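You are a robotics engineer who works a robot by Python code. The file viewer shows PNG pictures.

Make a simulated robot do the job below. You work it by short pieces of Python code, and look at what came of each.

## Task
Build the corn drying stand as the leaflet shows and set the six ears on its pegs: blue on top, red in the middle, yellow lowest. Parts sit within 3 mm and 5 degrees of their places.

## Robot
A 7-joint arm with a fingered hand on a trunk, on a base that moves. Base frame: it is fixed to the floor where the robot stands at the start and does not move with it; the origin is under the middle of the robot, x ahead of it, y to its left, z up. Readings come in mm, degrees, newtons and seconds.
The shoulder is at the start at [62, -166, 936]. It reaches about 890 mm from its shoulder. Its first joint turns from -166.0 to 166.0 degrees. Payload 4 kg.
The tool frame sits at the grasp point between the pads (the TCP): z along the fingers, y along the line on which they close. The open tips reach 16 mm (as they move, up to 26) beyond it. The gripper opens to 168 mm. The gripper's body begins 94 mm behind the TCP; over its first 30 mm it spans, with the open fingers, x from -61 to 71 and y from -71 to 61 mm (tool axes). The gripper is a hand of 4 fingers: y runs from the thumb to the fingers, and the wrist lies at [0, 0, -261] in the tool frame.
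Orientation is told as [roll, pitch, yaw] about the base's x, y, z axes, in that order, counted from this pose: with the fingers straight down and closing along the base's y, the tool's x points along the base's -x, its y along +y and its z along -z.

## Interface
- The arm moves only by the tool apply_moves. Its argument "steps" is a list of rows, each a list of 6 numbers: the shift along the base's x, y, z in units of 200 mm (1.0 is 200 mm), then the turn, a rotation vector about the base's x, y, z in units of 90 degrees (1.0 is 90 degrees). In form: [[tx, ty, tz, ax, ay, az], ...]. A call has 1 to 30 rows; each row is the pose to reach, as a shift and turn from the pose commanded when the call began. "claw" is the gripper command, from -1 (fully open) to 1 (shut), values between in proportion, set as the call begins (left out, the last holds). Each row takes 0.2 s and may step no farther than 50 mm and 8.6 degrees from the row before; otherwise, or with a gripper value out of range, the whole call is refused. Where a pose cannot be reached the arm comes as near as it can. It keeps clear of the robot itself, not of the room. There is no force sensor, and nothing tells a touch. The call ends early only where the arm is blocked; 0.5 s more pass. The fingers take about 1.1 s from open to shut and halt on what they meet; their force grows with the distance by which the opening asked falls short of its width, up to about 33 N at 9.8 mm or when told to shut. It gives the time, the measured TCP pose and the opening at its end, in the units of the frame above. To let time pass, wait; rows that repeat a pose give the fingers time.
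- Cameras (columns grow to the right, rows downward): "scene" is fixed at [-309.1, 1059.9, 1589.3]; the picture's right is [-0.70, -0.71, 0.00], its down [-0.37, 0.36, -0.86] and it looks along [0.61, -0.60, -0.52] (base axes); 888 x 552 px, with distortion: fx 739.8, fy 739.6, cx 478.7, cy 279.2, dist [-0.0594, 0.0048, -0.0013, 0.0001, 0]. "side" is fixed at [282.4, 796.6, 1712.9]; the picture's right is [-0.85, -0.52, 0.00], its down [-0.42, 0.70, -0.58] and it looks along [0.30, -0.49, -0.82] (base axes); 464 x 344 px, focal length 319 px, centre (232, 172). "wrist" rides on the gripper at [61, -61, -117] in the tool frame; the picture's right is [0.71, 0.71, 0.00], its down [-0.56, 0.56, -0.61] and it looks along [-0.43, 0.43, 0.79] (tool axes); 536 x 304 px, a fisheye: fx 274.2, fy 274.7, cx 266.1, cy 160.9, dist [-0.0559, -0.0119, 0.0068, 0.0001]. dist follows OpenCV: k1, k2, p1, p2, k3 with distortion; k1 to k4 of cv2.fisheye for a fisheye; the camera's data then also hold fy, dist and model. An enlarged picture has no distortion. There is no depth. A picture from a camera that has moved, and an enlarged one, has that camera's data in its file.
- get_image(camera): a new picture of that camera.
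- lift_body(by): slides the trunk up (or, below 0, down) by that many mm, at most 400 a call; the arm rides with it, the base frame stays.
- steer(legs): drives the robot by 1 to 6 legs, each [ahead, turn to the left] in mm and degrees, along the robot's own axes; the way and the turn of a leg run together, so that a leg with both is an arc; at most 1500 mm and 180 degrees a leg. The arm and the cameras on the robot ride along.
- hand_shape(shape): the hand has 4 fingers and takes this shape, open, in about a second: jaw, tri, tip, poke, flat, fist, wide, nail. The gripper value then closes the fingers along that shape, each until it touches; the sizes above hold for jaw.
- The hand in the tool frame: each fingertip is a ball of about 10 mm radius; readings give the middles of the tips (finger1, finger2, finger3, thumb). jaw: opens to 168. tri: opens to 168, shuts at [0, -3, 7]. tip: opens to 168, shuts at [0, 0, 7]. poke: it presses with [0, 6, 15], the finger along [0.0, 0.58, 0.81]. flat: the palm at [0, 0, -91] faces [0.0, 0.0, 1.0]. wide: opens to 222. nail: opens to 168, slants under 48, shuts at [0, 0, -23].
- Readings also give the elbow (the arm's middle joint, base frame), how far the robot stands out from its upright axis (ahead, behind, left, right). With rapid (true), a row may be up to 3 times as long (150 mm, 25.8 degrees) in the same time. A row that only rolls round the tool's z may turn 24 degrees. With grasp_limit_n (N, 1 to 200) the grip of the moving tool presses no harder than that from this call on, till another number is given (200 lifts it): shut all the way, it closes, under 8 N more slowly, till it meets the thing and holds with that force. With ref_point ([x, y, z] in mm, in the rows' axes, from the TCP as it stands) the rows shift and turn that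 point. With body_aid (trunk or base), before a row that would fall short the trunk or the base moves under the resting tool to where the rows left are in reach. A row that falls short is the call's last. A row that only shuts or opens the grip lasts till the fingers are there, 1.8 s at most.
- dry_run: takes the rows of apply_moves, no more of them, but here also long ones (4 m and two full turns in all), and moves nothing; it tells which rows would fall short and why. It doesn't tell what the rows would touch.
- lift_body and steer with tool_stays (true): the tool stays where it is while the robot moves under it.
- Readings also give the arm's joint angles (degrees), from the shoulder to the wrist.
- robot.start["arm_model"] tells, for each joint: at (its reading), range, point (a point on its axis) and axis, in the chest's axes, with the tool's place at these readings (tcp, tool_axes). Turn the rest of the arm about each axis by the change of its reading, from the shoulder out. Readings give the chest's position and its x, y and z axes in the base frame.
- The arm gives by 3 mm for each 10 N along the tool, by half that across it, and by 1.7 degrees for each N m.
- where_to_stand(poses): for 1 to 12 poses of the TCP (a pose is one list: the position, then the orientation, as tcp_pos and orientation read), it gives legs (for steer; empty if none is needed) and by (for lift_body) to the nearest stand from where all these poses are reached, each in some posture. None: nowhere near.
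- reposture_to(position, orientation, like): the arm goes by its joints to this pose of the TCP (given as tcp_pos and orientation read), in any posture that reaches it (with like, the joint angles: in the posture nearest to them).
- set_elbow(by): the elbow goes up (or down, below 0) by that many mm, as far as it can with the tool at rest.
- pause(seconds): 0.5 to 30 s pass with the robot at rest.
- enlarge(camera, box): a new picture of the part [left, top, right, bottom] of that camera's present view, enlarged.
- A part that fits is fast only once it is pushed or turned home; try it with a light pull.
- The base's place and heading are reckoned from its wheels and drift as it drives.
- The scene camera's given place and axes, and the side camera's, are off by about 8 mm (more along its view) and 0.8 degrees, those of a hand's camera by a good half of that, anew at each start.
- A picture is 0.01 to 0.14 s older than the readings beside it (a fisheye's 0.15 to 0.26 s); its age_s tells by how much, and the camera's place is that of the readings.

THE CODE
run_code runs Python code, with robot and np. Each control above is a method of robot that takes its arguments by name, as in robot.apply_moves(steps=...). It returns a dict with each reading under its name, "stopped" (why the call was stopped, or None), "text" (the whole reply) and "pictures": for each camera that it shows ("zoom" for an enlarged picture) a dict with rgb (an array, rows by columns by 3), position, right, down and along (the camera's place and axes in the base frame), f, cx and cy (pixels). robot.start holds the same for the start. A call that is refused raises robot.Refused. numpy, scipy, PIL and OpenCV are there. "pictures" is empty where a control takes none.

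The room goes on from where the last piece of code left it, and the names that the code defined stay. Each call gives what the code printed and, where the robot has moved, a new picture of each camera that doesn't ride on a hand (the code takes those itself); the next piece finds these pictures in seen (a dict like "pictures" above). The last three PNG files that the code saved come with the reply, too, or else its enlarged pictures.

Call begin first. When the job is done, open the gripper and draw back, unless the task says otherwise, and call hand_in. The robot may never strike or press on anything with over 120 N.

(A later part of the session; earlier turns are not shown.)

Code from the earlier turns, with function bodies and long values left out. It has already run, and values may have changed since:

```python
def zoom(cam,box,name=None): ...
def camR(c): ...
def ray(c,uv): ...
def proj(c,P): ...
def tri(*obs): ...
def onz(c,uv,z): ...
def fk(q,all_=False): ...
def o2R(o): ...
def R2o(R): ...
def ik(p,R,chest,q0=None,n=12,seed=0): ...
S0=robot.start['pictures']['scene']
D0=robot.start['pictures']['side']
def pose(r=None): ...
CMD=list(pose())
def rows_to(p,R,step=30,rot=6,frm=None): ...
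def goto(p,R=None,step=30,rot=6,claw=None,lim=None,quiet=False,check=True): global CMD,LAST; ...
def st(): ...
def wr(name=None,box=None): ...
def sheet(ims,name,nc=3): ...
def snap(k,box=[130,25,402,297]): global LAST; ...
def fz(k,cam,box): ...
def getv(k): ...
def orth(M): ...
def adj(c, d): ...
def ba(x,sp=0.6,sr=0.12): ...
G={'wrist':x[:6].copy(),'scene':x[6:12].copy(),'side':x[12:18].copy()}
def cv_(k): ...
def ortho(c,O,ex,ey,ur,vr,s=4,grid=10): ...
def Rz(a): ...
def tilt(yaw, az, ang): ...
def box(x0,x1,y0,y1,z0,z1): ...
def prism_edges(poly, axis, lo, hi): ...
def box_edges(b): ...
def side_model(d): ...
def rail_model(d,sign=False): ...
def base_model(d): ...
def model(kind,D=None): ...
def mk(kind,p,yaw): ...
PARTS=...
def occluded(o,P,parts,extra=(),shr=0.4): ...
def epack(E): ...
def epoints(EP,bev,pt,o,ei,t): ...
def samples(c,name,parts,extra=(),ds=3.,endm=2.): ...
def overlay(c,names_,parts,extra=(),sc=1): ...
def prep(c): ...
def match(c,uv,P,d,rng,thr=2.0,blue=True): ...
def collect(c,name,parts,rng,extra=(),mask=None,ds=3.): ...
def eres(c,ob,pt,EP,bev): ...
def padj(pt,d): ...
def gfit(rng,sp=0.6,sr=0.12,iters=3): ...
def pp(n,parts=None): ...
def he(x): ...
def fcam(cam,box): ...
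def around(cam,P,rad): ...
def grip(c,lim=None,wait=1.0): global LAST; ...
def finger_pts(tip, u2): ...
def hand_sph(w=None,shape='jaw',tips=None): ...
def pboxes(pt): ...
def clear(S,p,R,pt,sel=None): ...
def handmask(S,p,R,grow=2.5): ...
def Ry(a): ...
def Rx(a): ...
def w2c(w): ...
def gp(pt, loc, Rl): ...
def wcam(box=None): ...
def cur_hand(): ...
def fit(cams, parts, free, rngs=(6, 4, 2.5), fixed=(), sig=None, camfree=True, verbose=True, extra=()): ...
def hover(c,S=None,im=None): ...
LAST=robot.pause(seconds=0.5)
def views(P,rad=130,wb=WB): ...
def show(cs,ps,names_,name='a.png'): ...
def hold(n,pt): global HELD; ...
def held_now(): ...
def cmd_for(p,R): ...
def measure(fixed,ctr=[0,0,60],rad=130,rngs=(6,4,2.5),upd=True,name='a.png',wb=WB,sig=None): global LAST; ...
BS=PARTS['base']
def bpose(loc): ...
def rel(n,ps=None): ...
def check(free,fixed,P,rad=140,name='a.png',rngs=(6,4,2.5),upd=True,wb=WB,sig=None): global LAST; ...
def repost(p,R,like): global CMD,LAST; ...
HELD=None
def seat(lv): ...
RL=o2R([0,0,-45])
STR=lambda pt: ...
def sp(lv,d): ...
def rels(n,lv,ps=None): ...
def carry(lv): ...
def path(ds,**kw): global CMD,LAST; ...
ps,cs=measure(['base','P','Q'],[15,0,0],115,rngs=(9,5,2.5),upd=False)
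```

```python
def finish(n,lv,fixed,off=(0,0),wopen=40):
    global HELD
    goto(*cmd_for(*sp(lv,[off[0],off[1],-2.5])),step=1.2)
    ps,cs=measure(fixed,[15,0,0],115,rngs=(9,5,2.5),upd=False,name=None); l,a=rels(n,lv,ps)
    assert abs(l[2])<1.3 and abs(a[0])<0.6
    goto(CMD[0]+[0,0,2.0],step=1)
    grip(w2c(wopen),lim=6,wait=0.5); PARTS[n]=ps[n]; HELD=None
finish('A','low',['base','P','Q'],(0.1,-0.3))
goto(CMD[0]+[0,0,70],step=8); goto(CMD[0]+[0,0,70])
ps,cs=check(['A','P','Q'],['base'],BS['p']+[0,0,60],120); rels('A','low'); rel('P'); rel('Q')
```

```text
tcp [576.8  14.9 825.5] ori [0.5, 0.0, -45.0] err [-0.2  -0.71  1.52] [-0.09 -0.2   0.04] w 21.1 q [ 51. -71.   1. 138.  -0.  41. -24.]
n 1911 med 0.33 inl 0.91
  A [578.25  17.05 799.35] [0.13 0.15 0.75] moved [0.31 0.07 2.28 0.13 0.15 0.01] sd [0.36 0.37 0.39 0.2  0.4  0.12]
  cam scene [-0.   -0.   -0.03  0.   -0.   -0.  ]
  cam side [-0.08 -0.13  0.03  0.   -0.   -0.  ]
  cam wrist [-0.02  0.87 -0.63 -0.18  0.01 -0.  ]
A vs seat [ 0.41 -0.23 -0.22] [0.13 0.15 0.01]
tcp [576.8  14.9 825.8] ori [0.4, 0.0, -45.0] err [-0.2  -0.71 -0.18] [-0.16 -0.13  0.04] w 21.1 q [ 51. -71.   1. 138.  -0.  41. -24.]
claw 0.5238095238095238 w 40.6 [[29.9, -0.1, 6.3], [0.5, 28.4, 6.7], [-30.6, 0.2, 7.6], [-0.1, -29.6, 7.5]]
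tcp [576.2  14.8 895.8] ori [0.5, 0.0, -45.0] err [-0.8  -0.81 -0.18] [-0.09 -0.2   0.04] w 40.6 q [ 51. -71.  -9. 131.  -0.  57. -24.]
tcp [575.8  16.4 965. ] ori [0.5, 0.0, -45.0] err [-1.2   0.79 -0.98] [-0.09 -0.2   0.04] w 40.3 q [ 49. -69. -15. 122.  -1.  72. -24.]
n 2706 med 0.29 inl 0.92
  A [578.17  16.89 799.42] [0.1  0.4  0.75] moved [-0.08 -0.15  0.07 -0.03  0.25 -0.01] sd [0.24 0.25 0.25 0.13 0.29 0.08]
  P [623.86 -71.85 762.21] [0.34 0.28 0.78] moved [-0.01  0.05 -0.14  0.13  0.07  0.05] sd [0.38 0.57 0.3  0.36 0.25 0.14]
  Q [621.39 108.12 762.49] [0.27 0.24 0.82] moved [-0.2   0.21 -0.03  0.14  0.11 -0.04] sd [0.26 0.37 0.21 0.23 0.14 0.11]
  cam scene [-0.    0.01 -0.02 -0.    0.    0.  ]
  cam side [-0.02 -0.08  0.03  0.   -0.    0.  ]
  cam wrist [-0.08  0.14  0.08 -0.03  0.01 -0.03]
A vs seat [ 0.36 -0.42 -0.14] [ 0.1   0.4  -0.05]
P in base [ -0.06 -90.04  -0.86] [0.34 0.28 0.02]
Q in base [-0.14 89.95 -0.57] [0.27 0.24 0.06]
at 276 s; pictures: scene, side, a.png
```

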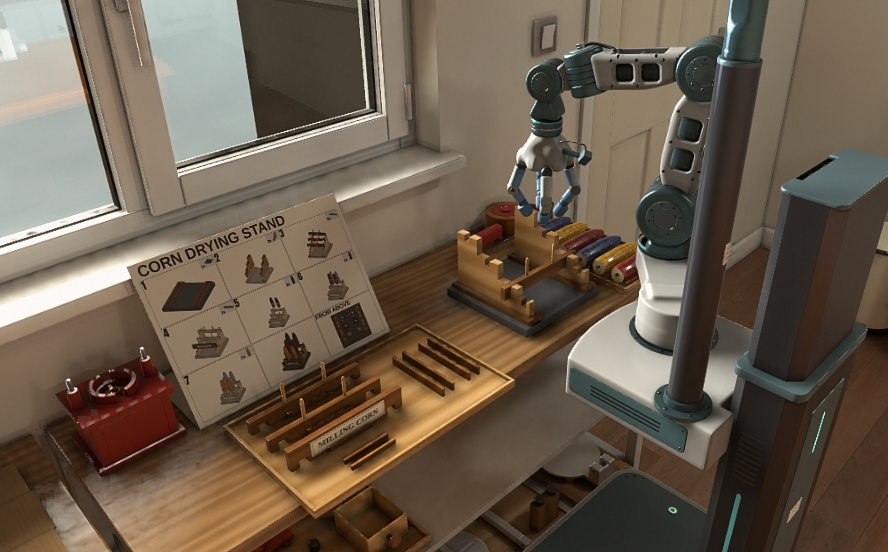

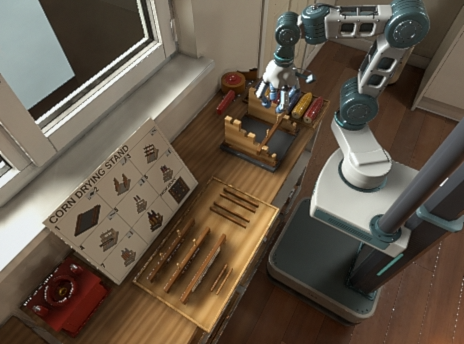

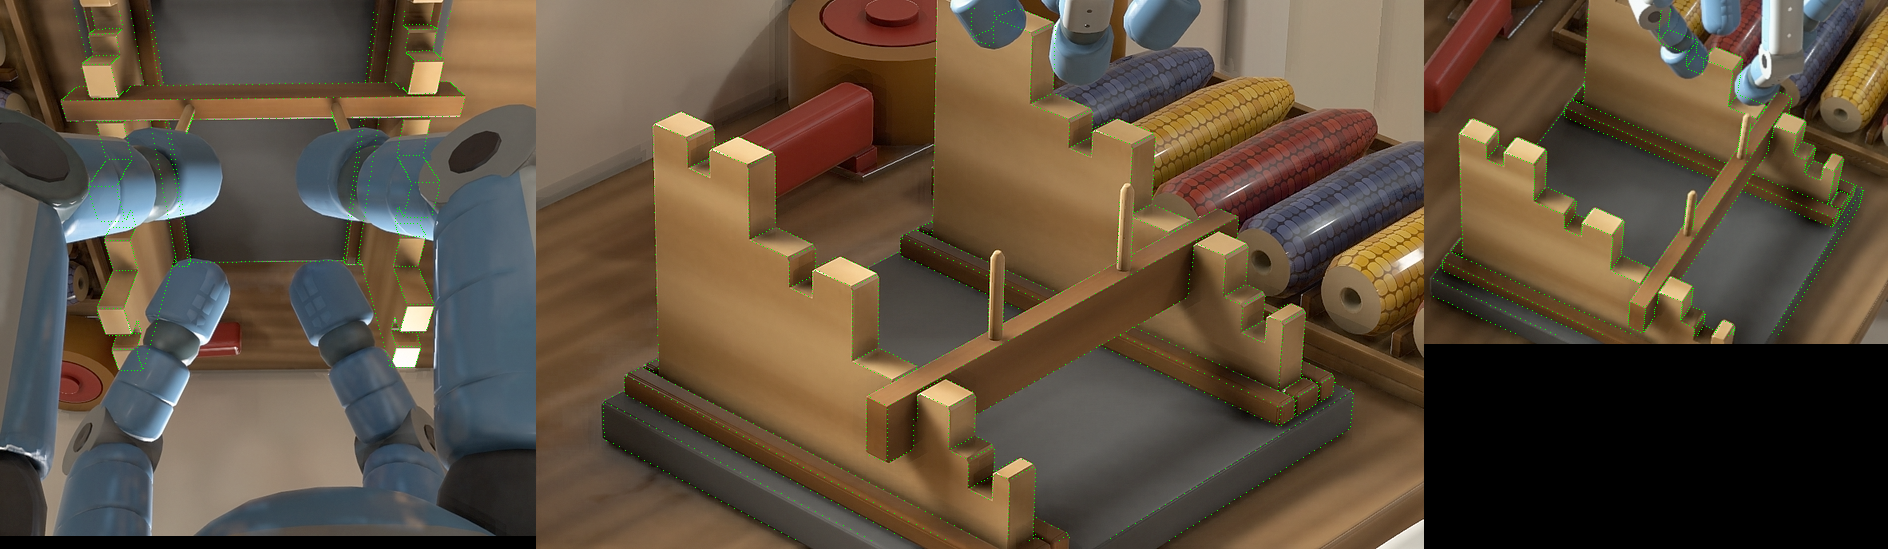

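```python
S0c=adj(dict(S0),G['scene']); D0c=adj(dict(D0),G['side'])
for n,a,b in [('leaf TL',(128,267),(44,223)),('leaf TR',(332,194),(152,119)),('leaf BL',(200,429),(120,288)),('tape top',(506,209),(234,78)),('tape handle',(465,244),(217,107)),('sill',(465,157),(213,60))]:
    print(n,*tri((S0c,a),(D0c,b)))
pg,Rg=gp(PARTS['B'],[0,-17,23.5],RL)
goto([580,400,970],Rg); goto(pg+[0,0,110],Rg); goto(pg+[0,0,35],Rg,step=12)
ps,cs=check(['B'],['S','C'],PARTS['B']['p']+[0,0,40],110,sig={'B':[2,2,.2,.05,.05,1]})
```

```text
leaf TL [ 854.18  737.89 1007.28] [1.21 1.21]
leaf TR [ 851.85  330.15 1011.51] [1.49 1.49]
leaf BL [697.27 742.13 757.32] [0.17 0.17]
tape top [ 875.82 -194.41  799.91] [2.25 2.25]
tape handle [864.29 -36.6  760.82] [1.02 1.02]
sill [885.27 -59.51 972.69] [0.57 0.57]
tcp [579.8 400.8 970.4] ori [-0.2, 0.2, -44.2] err [-0.2  0.8  0.4] [-0.    0.28 -0.09] w 40.3 q [  4. -66.  18.  83.  -1.  79.  18.]
tcp [576.3 549.2 887.4] ori [-0.1, 0.1, -44.2] err [-0.95 -0.72  0.7 ] [-0.    0.14 -0.09] w 40.3 q [-16. -51.  42.  63.  -1.  76.  22.]
tcp [577.6 551.1 813.8] ori [0.0, 0.1, -44.2] err [0.35 1.18 2.1 ] [ 0.07  0.07 -0.09] w 40.3 q [-14. -53.  48.  68.  -0.  65.  22.]
n 857 med 0.19 inl 0.92
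  B [577.11 567.61 748.5 ] [0.   0.   0.89] moved [-0.02 -0.    0.01  0.    0.    0.  ] sd [0.2  0.17 0.18 0.05 0.05 0.09]
  cam scene [ 0.02  0.04  0.01 -0.    0.   -0.  ]
  cam side [-0.16 -0.16  0.02  0.   -0.    0.  ]
  cam wrist [0.36 0.15 0.35 0.01 0.07 0.04]
at 283 s; pictures: scene, side, a.png
```

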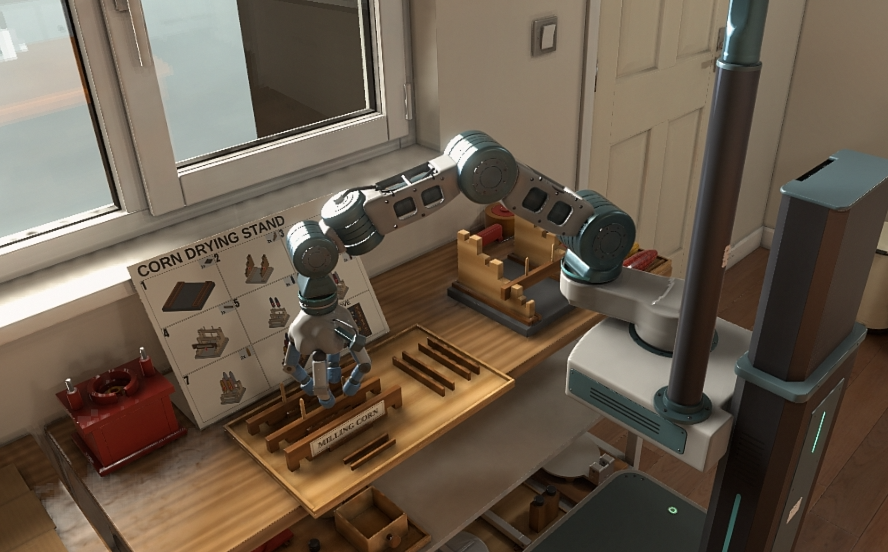

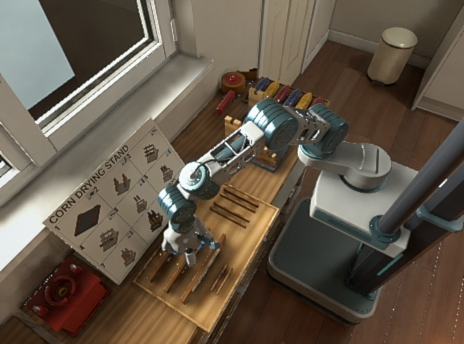

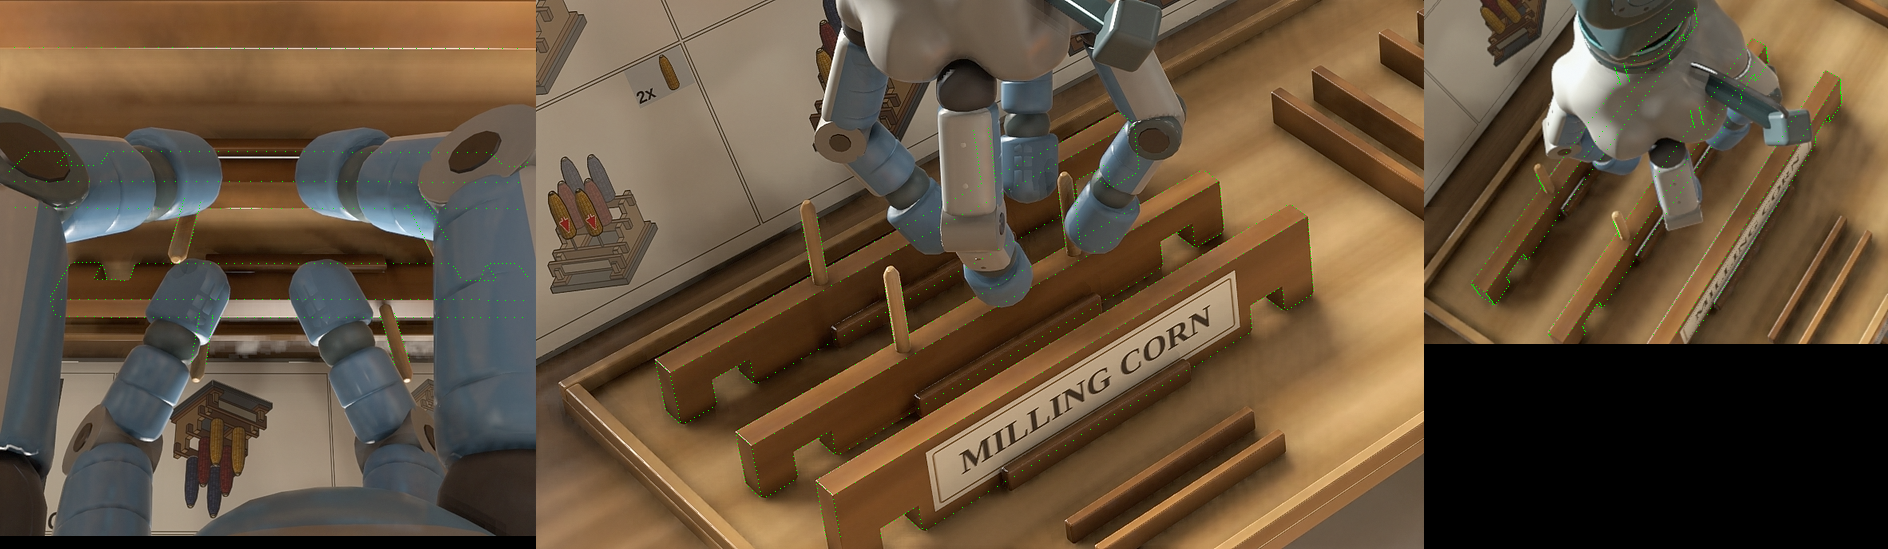

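```python
goto(pg+[0,0,0.3],Rg,step=6)
grip(1,lim=6,wait=1.0); grip(1,lim=15,wait=0.5)
hold('B',PARTS['B'])
goto(CMD[0]+[0,0,25],step=4)
ps,cs=measure(['S','C'],[10,0,30],110,name='b.png')
assert np.linalg.norm(ps['B']['p']-[577.1,567.6,773.5])<4
carry('mid')
ps,cs=measure(['base','P','Q','A'],[-10,0,0],125); rels('B','mid')
```

```text
tcp [577.3 549.5 776.7] ori [0.0, 0.1, -44.2] err [ 0.05 -0.42 -0.3 ] [ 0.07  0.07 -0.09] w 40.3 q [-12. -56.  53.  66.  -0.  61.  22.]
claw 1 w 20.2 [[19.1, -0.2, 6.4], [0.0, 17.9, 5.6], [-18.8, 0.5, 6.9], [0.4, -18.9, 6.1]]
claw 1 w 20.1 [[18.2, 0.3, 5.8], [-0.3, 16.9, 7.1], [-17.0, -0.7, 6.4], [0.0, -18.1, 5.8]]
tcp [576.8 550.2 801.9] ori [0.0, 0.1, -44.2] err [-0.45  0.28 -0.1 ] [ 0.07  0.07 -0.09] w 20.2 q [-12. -56.  50.  66.  -0.  64.  22.]
n 747 med 0.22 inl 0.94
  B [576.18 568.15 774.26] [0.19 0.95 0.95] moved [-0.92  0.54  0.76  0.17  0.95  0.06] sd [0.38 0.25 0.41 0.14 0.46 0.12]
  cam scene [-0.   -0.01  0.04  0.   -0.   -0.  ]
  cam side [-0.07 -0.13  0.02  0.   -0.    0.  ]
  cam wrist [ 0.31 -0.35  0.12  0.07  0.04  0.04]
tcp [577.2 549.7 878. ] ori [-0.1, 0.1, -44.2] err [-0.05 -0.22  0.26] [-0.    0.14 -0.09] w 20.1 q [-15. -52.  43.  63.  -0.  74.  22.]
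tcp [617.8 361.8 962.5] ori [0.3, -0.8, -44.2] err [-0.71 -0.06 -0.3 ] [-0.17  0.17  0.06] w 20.2 q [  7. -64.  17.  87.   4.  76.   8.]
tcp [637.7  -2.1 963.1] ori [0.5, -0.8, -44.2] err [-0.81 -1.92  0.3 ] [-0.03  0.03  0.07] w 19.6 q [ 50. -64.  -3. 111.   1.  71. -33.]
tcp [638.1  -0.8 895.5] ori [0.4, -0.9, -44.2] err [-0.41 -0.62 -0.59] [-0.17  0.02  0.07] w 19.7 q [ 51. -65.   2. 120.   1.  58. -32.]
n 2192 med 0.29 inl 0.93
  B [639.22  17.34 868.58] [-0.32 -0.08  0.89] moved [ 1.27 -0.63  0.3  -0.32 -0.08  0.09] sd [0.34 0.31 0.32 0.18 0.45 0.14]
  cam scene [-0.05 -0.    0.04 -0.   -0.    0.  ]
  cam side [-0.12 -0.06  0.06  0.   -0.   -0.  ]
  cam wrist [-0.07  0.63  0.26 -0.13  0.   -0.06]
B vs seat [ 1.26 -0.64 34.3 ] [-0.32 -0.08  0.09]
at 301 s; pictures: scene, side, b.png, a.png
```

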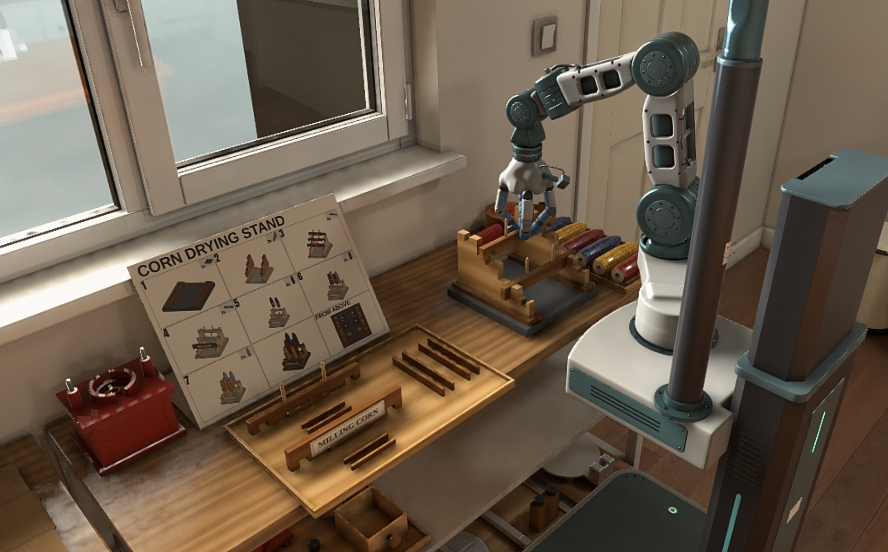

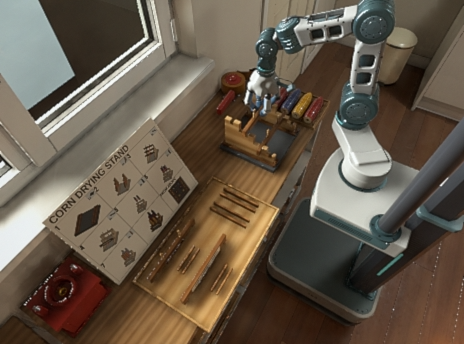

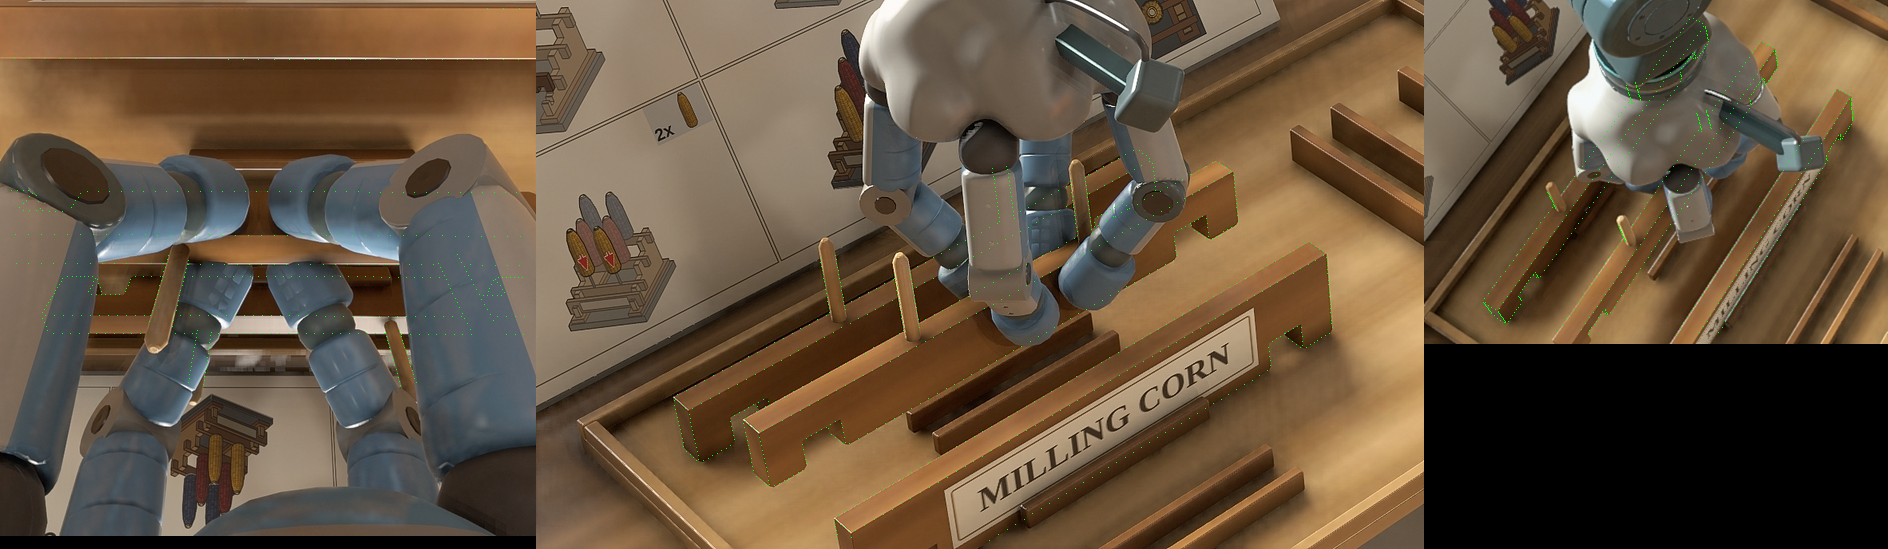

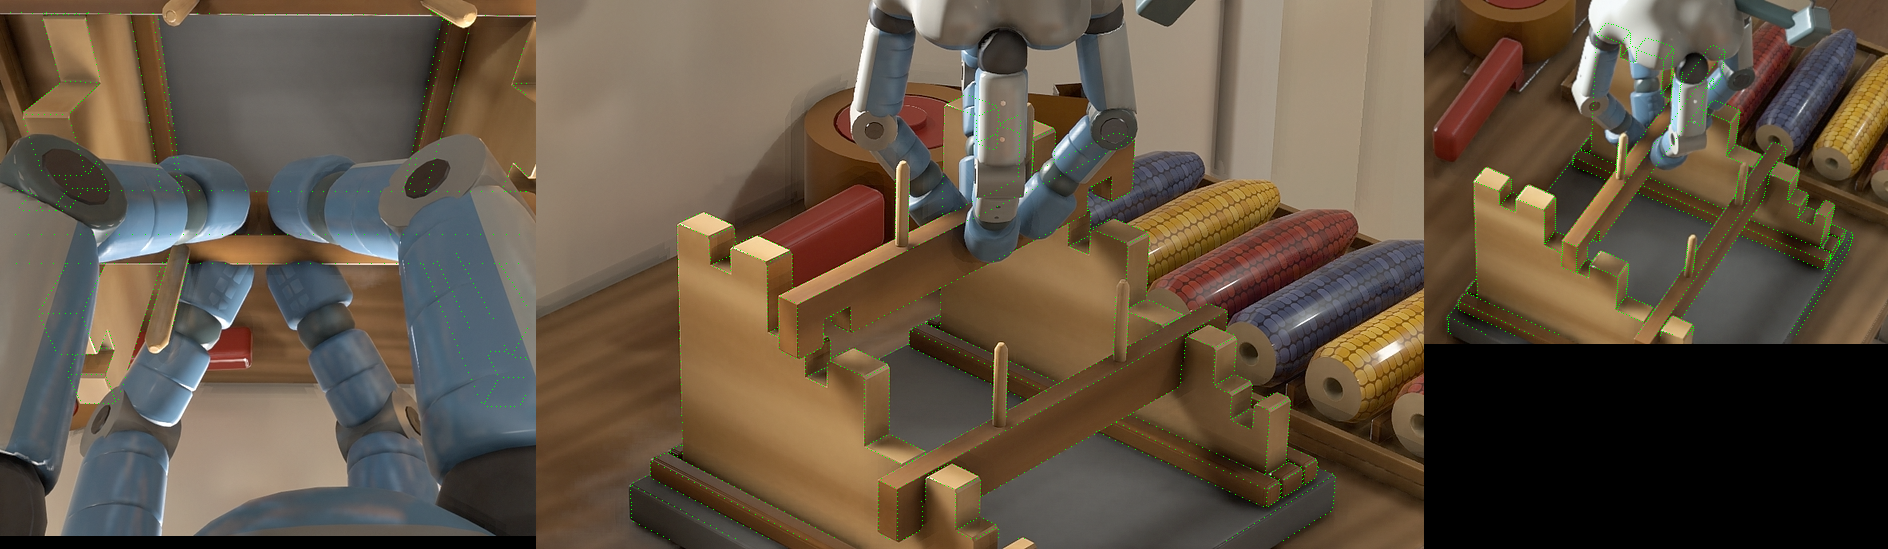

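```python
def engage(n,lv,fixed,off=(0.15,-0.25),ctr=[0,0,0]):
    goto(*cmd_for(*sp(lv,[off[0],off[1],31])),step=2,quiet=True)
    goto(*cmd_for(*sp(lv,[off[0],off[1],17.5])),step=2,quiet=True)
    ps,cs=measure(fixed,ctr,115,name=None); l,a=rels(n,lv)
    assert abs(l[2]-17.5)<1.5
    goto(*cmd_for(*sp(lv,[off[0],off[1],16])),step=2,quiet=True)
    goto(*cmd_for(*sp(lv,[off[0],off[1],10])),step=1)
    ps,cs=measure(fixed,ctr,115,rngs=(9,5,2.5),upd=False); return rels(n,lv,ps)
engage('B','mid',['base','P','Q','A'])
```

```text
n 2066 med 0.31 inl 0.91
  B [637.45  18.4  851.86] [0.09 0.02 0.9 ] moved [-0.66  0.68  0.08  0.09  0.02  0.1 ] sd [0.31 0.3  0.31 0.16 0.42 0.12]
  cam scene [-0.08 -0.02  0.    0.   -0.    0.  ]
  cam side [-0.09 -0.06  0.05  0.   -0.   -0.  ]
  cam wrist [ 0.08  0.3   0.31 -0.1   0.13  0.08]
B vs seat [-0.5   0.44 17.58] [0.09 0.02 0.1 ]
tcp [637.6   0.7 871.8] ori [1.0, -0.4, -44.1] err [-0.43  1.29  0.17] [ 0.38 -0.1   0.36] w 19.7 q [ 51. -64.   5. 122.  -0.  52. -32.]
n 2055 med 0.30 inl 0.91
  B [638.23  17.97 844.51] [ 0.43 -0.32  0.73] moved [ 0.13  0.26  0.23  0.43 -0.32 -0.06] sd [0.33 0.33 0.34 0.2  0.41 0.13]
  cam scene [-0.08 -0.05  0.01  0.   -0.   -0.  ]
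  cam side [-0.06 -0.08  0.05  0.   -0.   -0.  ]
  cam wrist [ 0.07  0.35  0.24 -0.09  0.16  0.05]
B vs seat [ 0.28  0.   10.23] [ 0.43 -0.32 -0.06]
at 308 s; pictures: scene, side, a.png
```

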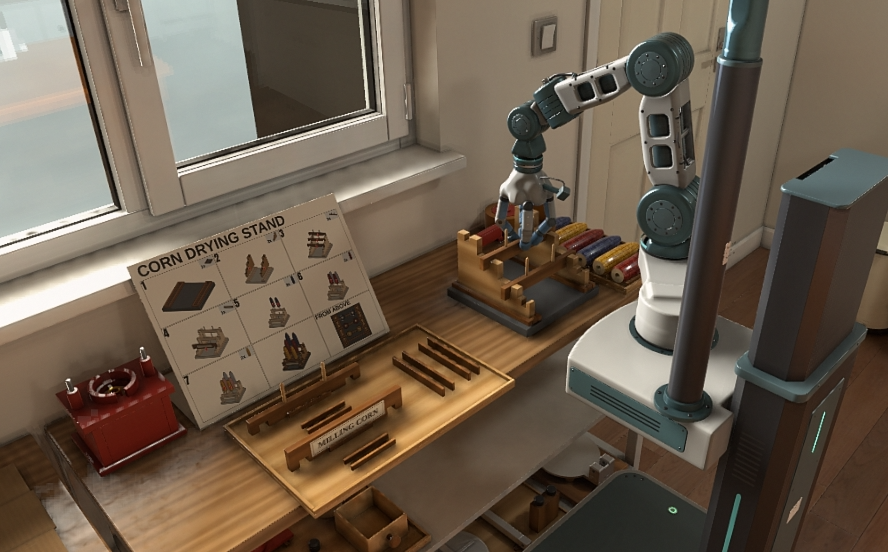

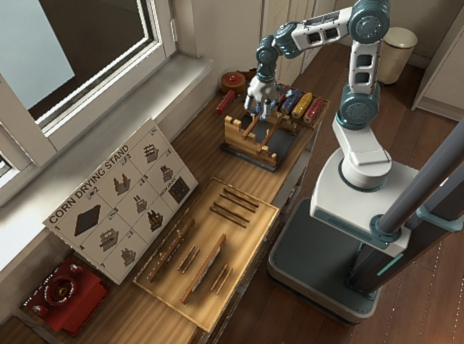

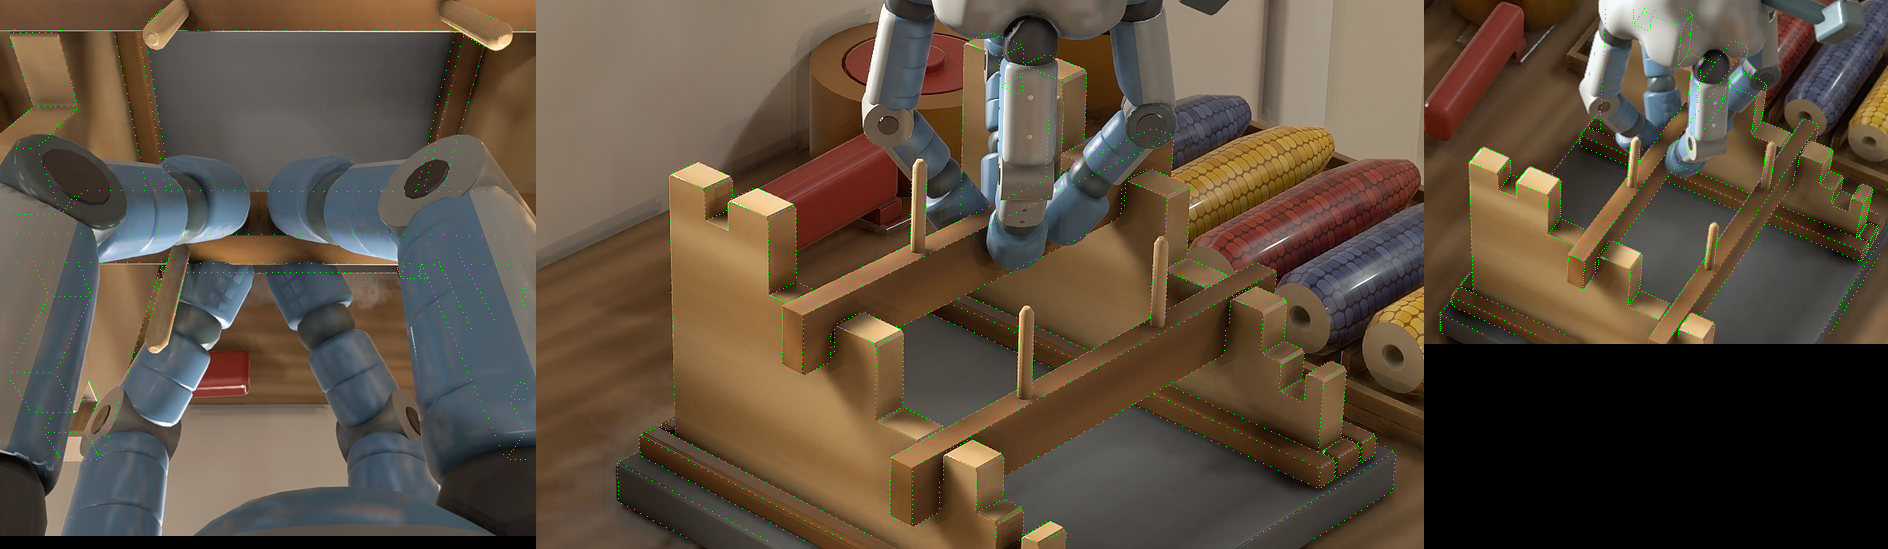

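```python
finish('B','mid',['base','P','Q','A'],(0.15,-0.25))
goto(CMD[0]+[0,0,70],step=8); goto([610,17,975])
ps,cs=check(['A','B','P','Q'],['base'],BS['p']+[0,0,70],120,name='b.png'); rels('A','low'); rels('B','mid'); rel('P'); rel('Q')
pg,Rg=gp(PARTS['C'],[0,0,23.5],RL)
goto([600,400,970],Rg); goto(pg+[0,0,110],Rg); goto(pg+[0,0,35],Rg,step=12)
ps,cs=check(['C'],['S'],PARTS['C']['p']+[-30,0,40],110,sig={'C':[2,2,.2,.05,.05,1]})
```

```text
tcp [638.1  -0.9 862.3] ori [1.1, -0.4, -44.1] err [ 0.07 -0.31  3.17] [ 0.45 -0.16  0.36] w 19.8 q [ 51. -64.   6. 123.  -0.  50. -32.]
n 1937 med 0.30 inl 0.91
  B [638.34  17.81 834.37] [0.19 0.19 0.8 ] moved [ 0.24  0.09  2.59  0.19  0.19 -0.  ] sd [0.38 0.32 0.39 0.25 0.43 0.17]
  cam scene [-0.07 -0.03  0.02  0.   -0.   -0.  ]
  cam side [-0.06 -0.05  0.03  0.   -0.   -0.  ]
  cam wrist [ 0.02  0.76 -0.17 -0.13  0.1  -0.03]
B vs seat [ 0.39 -0.16  0.09] [ 0.19  0.19 -0.  ]
tcp [638.1  -0.9 862.4] ori [1.0, -0.4, -44.1] err [ 0.07 -0.31  1.27] [ 0.38 -0.1   0.36] w 19.7 q [ 51. -64.   6. 123.  -0.  50. -32.]
claw 0.5238095238095238 w 42.7 [[30.2, 0.3, 6.2], [0.0, 29.7, 6.9], [-30.4, 0.3, 7.8], [0.0, -29.8, 6.1]]
tcp [638.3   0.1 931.1] ori [1.1, -0.4, -44.1] err [ 0.27  0.69 -0.03] [ 0.45 -0.16  0.36] w 42.6 q [ 50. -63.  -2. 116.  -0.  64. -32.]
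tcp [609.1  16.9 973.7] ori [0.7, -0.7, -44.2] err [-0.9 -0.1 -1.3] [-0.05 -0.1   0.25] w 42.6 q [ 48. -66. -10. 116.   1.  73. -28.]
n 2889 med 0.28 inl 0.92
  A [578.14  16.92 799.48] [0.02 0.44 0.69] moved [-0.03  0.03  0.06 -0.08  0.04 -0.05] sd [0.23 0.25 0.25 0.12 0.27 0.08]
  B [638.46  17.12 834.26] [0.06 0.54 0.71] moved [ 0.12 -0.69 -0.1  -0.13  0.35 -0.08] sd [0.33 0.45 0.33 0.15 0.36 0.12]
  P [624.03 -72.02 762.18] [0.27 0.14 0.77] moved [ 0.18 -0.16 -0.03 -0.07 -0.13 -0.01] sd [0.38 0.6  0.28 0.35 0.21 0.16]
  Q [621.47 108.04 762.58] [0.16 0.18 0.83] moved [ 0.08 -0.08  0.09 -0.1  -0.06  0.01] sd [0.31 0.43 0.22 0.25 0.15 0.12]
  cam scene [-0.04  0.01 -0.02 -0.   -0.    0.  ]
  cam side [-0.08 -0.05  0.04  0.   -0.    0.  ]
  cam wrist [-0.12 -0.37  0.08  0.09  0.07 -0.15]
A vs seat [ 0.28 -0.33 -0.03] [ 0.02  0.44 -0.12]
B vs seat [ 0.49 -0.84 -0.07] [ 0.06  0.54 -0.09]
P in base [  0.11 -90.21  -0.89] [0.27 0.14 0.01]
Q in base [-0.06 89.87 -0.49] [0.16 0.18 0.07]
tcp [598.7 399.6 969.1] ori [0.0, -0.3, -44.4] err [-1.3 -0.4 -0.9] [-0.21 -0.21 -0.3 ] w 42.6 q [  4. -64.  20.  81.   2.  79.  14.]
tcp [636.7 567.9 887.5] ori [-0.1, -0.3, -44.4] err [-0.35  0.02  0.69] [-0.28 -0.15 -0.3 ] w 42.6 q [-22. -39.  53.  44.   2.  83.  14.]
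tcp [637.5 568.2 811.5] ori [-0.1, 0.2, -44.3] err [ 0.45  0.32 -0.31] [ 0.07  0.21 -0.2 ] w 42.6 q [-18. -43.  58.  50.  -0.  72.  16.]
n 567 med 0.24 inl 0.92
  C [637.26 568.53 748.59] [0.  0.  0.9] moved [ 0.06 -0.04 -0.01  0.    0.    0.  ] sd [0.23 0.2  0.18 0.05 0.05 0.09]
  cam scene [-0.04 -0.02  0.01  0.   -0.   -0.  ]
  cam side [-0.2  -0.23  0.04  0.   -0.    0.  ]
  cam wrist [ 0.12  0.06 -0.03 -0.02  0.02 -0.  ]
at 325 s; pictures: scene, side, b.png, a.png
```

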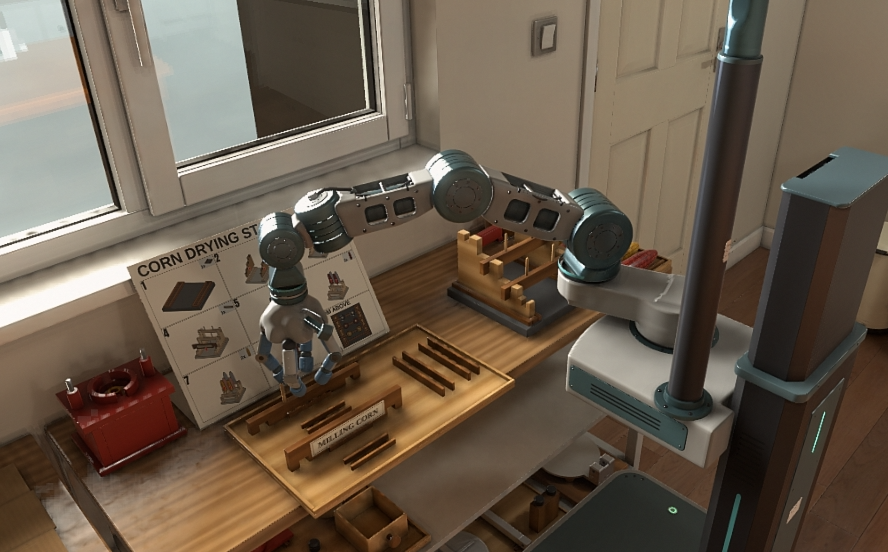

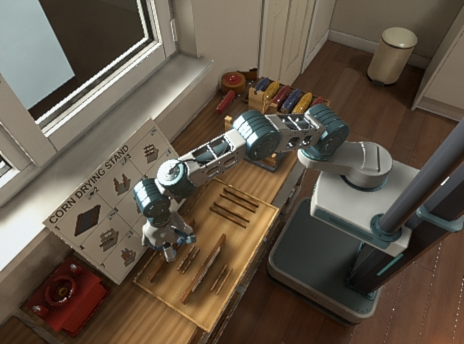

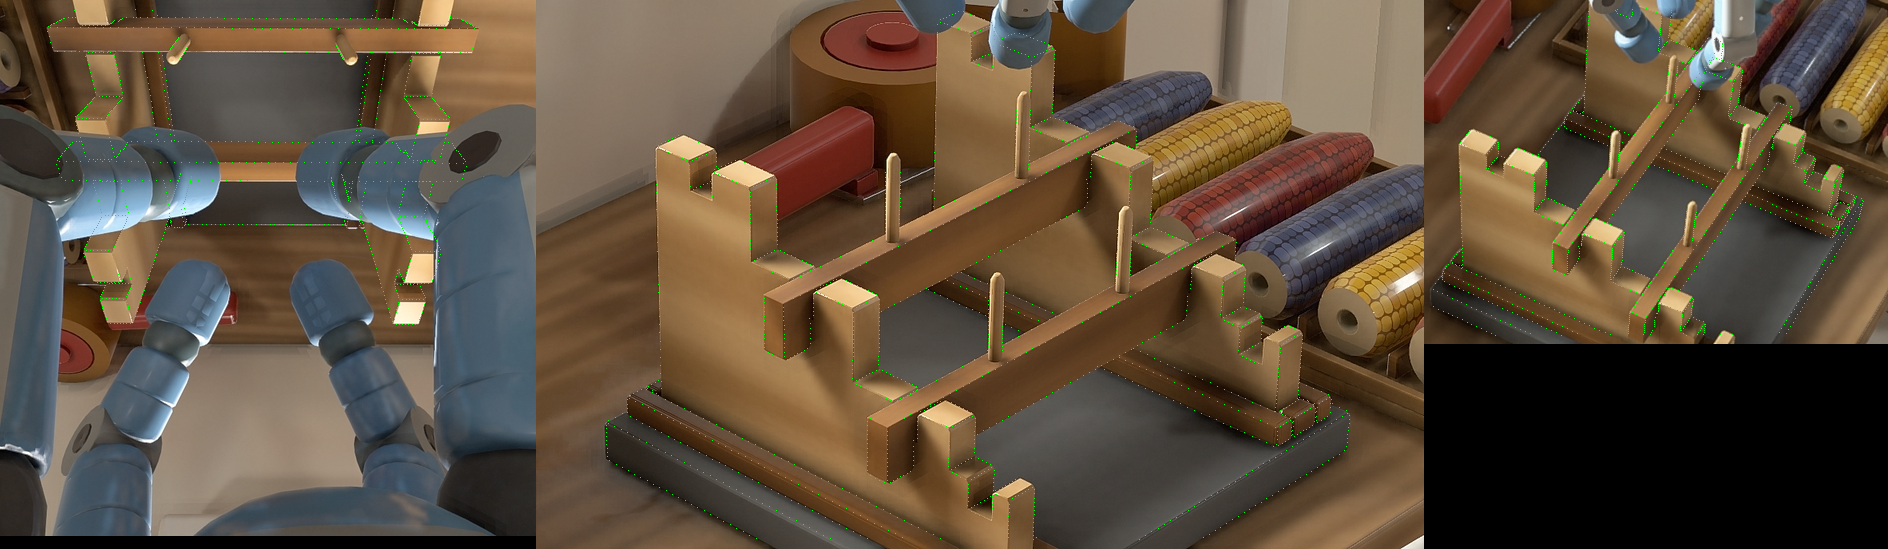

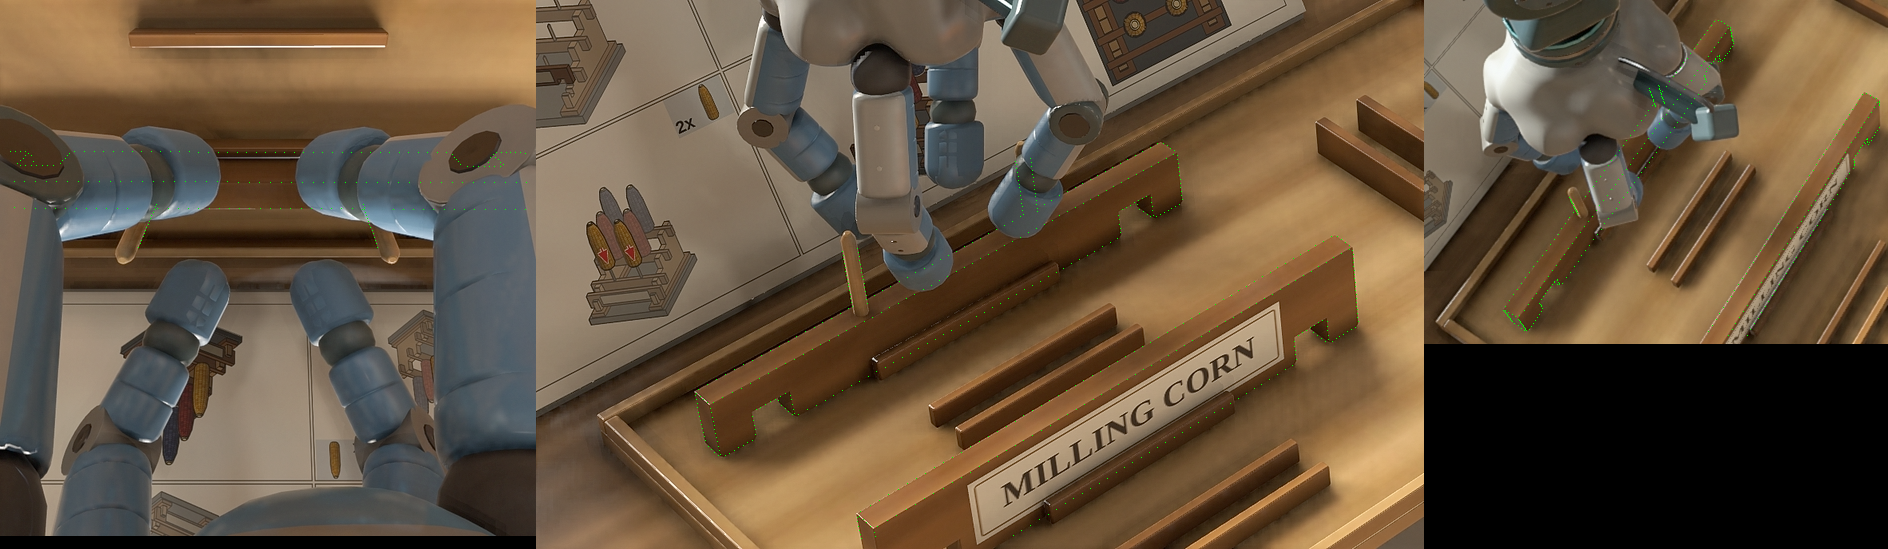

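```python
goto(pg+[0,0,0.3],Rg,step=6)
grip(1,lim=6,wait=1.0); grip(1,lim=15,wait=0.5)
hold('C',PARTS['C'])
goto(CMD[0]+[0,0,25],step=4)
ps,cs=measure(['S'],[-10,0,30],110,name='b.png')
assert np.linalg.norm(ps['C']['p']-[637.2,568.5,773.5])<4
carry('top')
ps,cs=measure(['base','P','Q','A','B'],[-30,0,-10],125); rels('C','top')
```

```text
tcp [636.5 567.  777. ] ori [-0.2, 0.2, -44.3] err [-0.55 -0.88 -0.11] [-0.    0.28 -0.2 ] w 42.6 q [-18. -43.  61.  51.  -0.  68.  16.]
claw 1 w 23.8 [[19.8, -0.1, 6.2], [-0.2, 17.6, 6.8], [-16.8, 0.1, 6.2], [-0.1, -19.2, 6.0]]
claw 1 w 23.3 [[18.9, 0.2, 5.7], [-0.6, 16.3, 7.0], [-15.0, 0.0, 6.0], [0.1, -19.4, 5.9]]
tcp [637.4 568.3 801.7] ori [-0.1, 0.2, -44.3] err [ 0.35  0.42 -0.41] [ 0.07  0.21 -0.2 ] w 23.3 q [-19. -42.  59.  51.  -0.  70.  16.]
n 479 med 0.26 inl 0.89
  C [636.86 568.56 774.8 ] [-0.16 -0.62  0.84] moved [-0.41  0.04  1.21 -0.16 -0.62 -0.07] sd [0.44 0.29 0.44 0.14 0.52 0.12]
  cam scene [-0.02 -0.01  0.01  0.   -0.   -0.  ]
  cam side [-0.16 -0.19  0.06  0.   -0.    0.  ]
  cam wrist [ 0.25  0.13  0.13 -0.02  0.04  0.  ]
tcp [636.8 567.9 877.9] ori [-0.1, 0.2, -44.3] err [-0.25  0.02  0.59] [ 0.07  0.21 -0.2 ] w 23.2 q [-22. -39.  53.  46.  -1.  81.  16.]
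tcp [639.6 380.2 961.6] ori [-0.2, 0.7, -44.2] err [-0.89  0.96 -0.7 ] [ 0.19  0.02 -0.06] w 23.6 q [  8. -62.  24.  77.  -4.  79.  12.]
tcp [699.1  17.7 963.2] ori [-0.3, 0.7, -44.2] err [ 0.56 -0.2   0.9 ] [ 0.12  0.09 -0.05] w 23.0 q [ 47. -59.  10.  96.  -2.  74. -31.]
tcp [698.1  18.3 928.4] ori [-0.3, 0.6, -44.2] err [-0.44  0.4  -2.07] [ 0.05  0.02 -0.05] w 22.9 q [ 47. -60.  12. 100.  -1.  68. -32.]
n 2153 med 0.27 inl 0.93
  C [697.72  18.64 902.67] [0.25 1.29 0.87] moved [-0.33 -0.02 -0.5   0.23  1.29  0.07] sd [0.3  0.24 0.24 0.12 0.38 0.11]
  cam scene [-0.09  0.02  0.01 -0.   -0.   -0.  ]
  cam side [-0.13 -0.03  0.04  0.   -0.   -0.  ]
  cam wrist [ 0.09 -0.    0.45 -0.02  0.06  0.12]
C vs seat [-0.33 -0.02 33.5 ] [0.25 1.29 0.08]
at 343 s; pictures: scene, side, b.png, a.png
```

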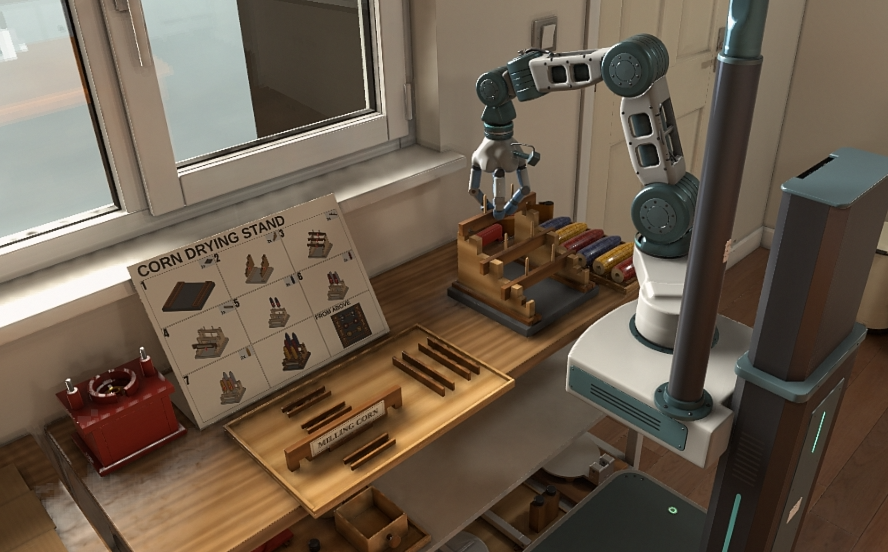

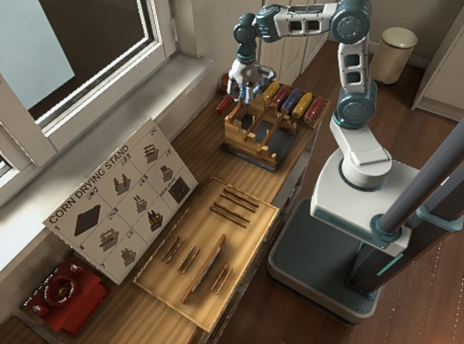

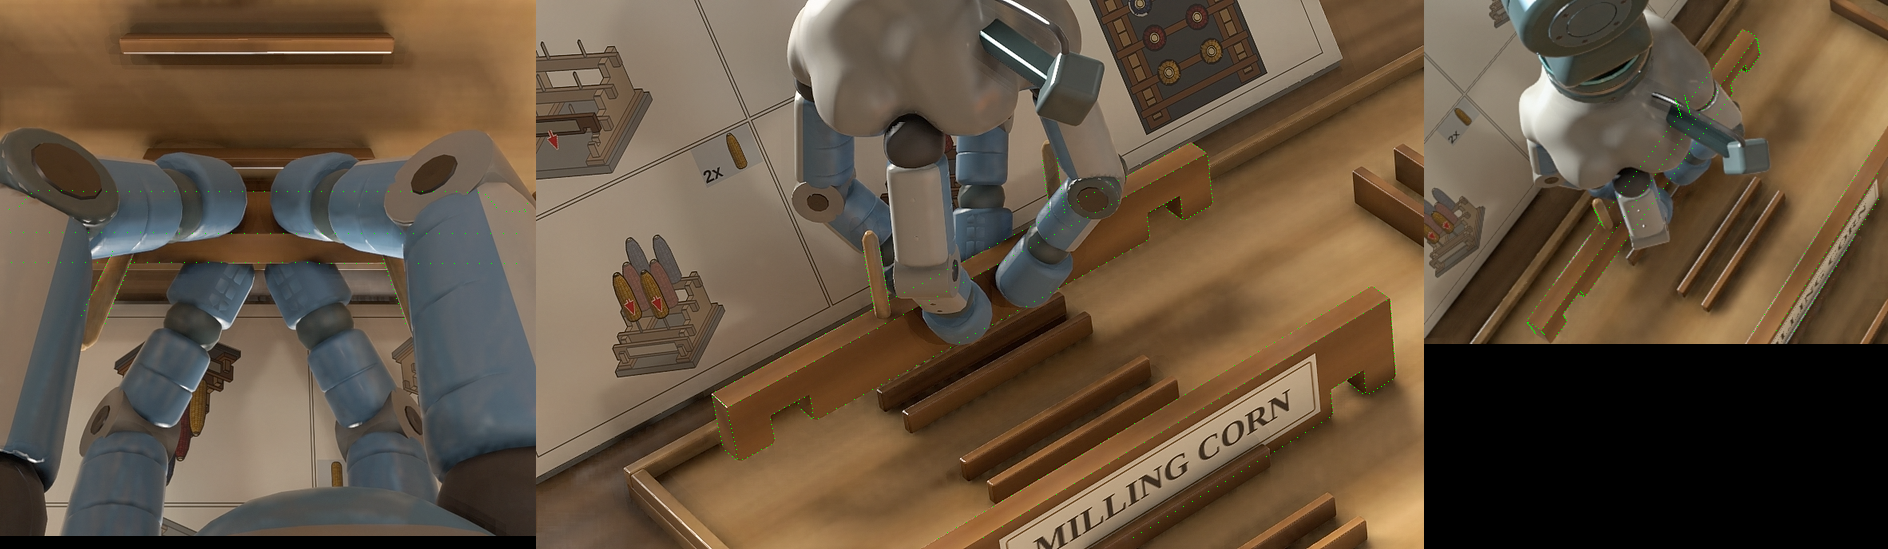

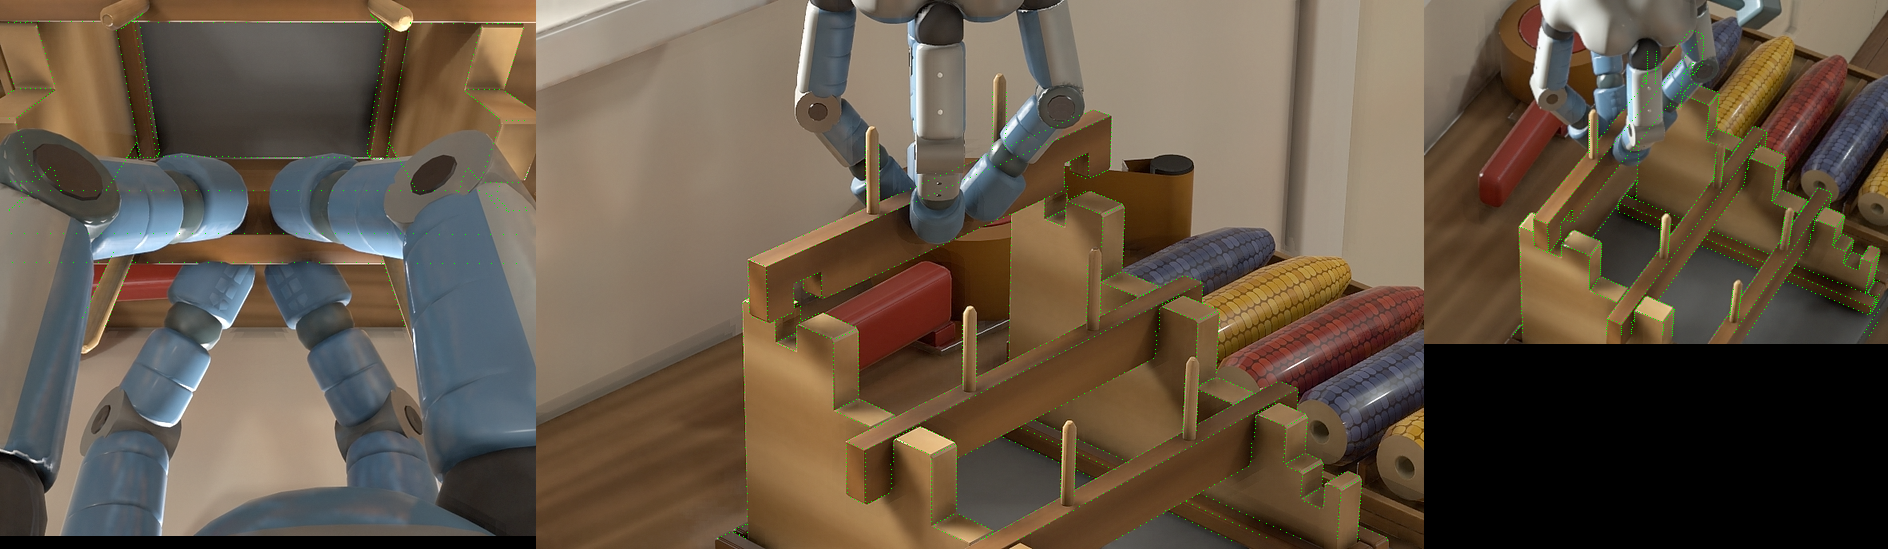

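```python
engage('C','top',['base','P','Q','A','B'],off=(0.25,-0.45),ctr=[-20,0,0])
```

```text
n 1822 med 0.28 inl 0.92
  C [698.26  18.56 887.44] [0.08 0.14 0.86] moved [-0.05  0.34  0.77  0.08  0.14  0.06] sd [0.3  0.24 0.24 0.12 0.38 0.11]
  cam scene [-0.09 -0.06  0.01  0.   -0.   -0.  ]
  cam side [-0.14 -0.11  0.03  0.   -0.   -0.  ]
  cam wrist [ 0.22  0.31  0.22 -0.06  0.12  0.1 ]
C vs seat [ 0.21 -0.11 18.27] [0.08 0.14 0.06]
tcp [698.   17.5 905.5] ori [0.4, -0.8, -44.2] err [-0.49  0.21 -0.71] [-0.11 -0.04  0.08] w 22.9 q [ 48. -62.  13. 105.   1.  62. -32.]
n 1837 med 0.29 inl 0.92
  C [698.27  18.24 879.64] [ 0.04 -0.06  0.76] moved [-0.04  0.02  0.47  0.04 -0.06 -0.03] sd [0.33 0.28 0.27 0.14 0.39 0.11]
  cam scene [-0.14  0.    0.01 -0.   -0.   -0.  ]
  cam side [-0.17 -0.06  0.03  0.   -0.   -0.  ]
  cam wrist [ 0.26  0.39  0.16 -0.06  0.06 -0.02]
C vs seat [ 0.21 -0.43 10.47] [ 0.04 -0.06 -0.03]
at 350 s; pictures: scene, side, a.png
```

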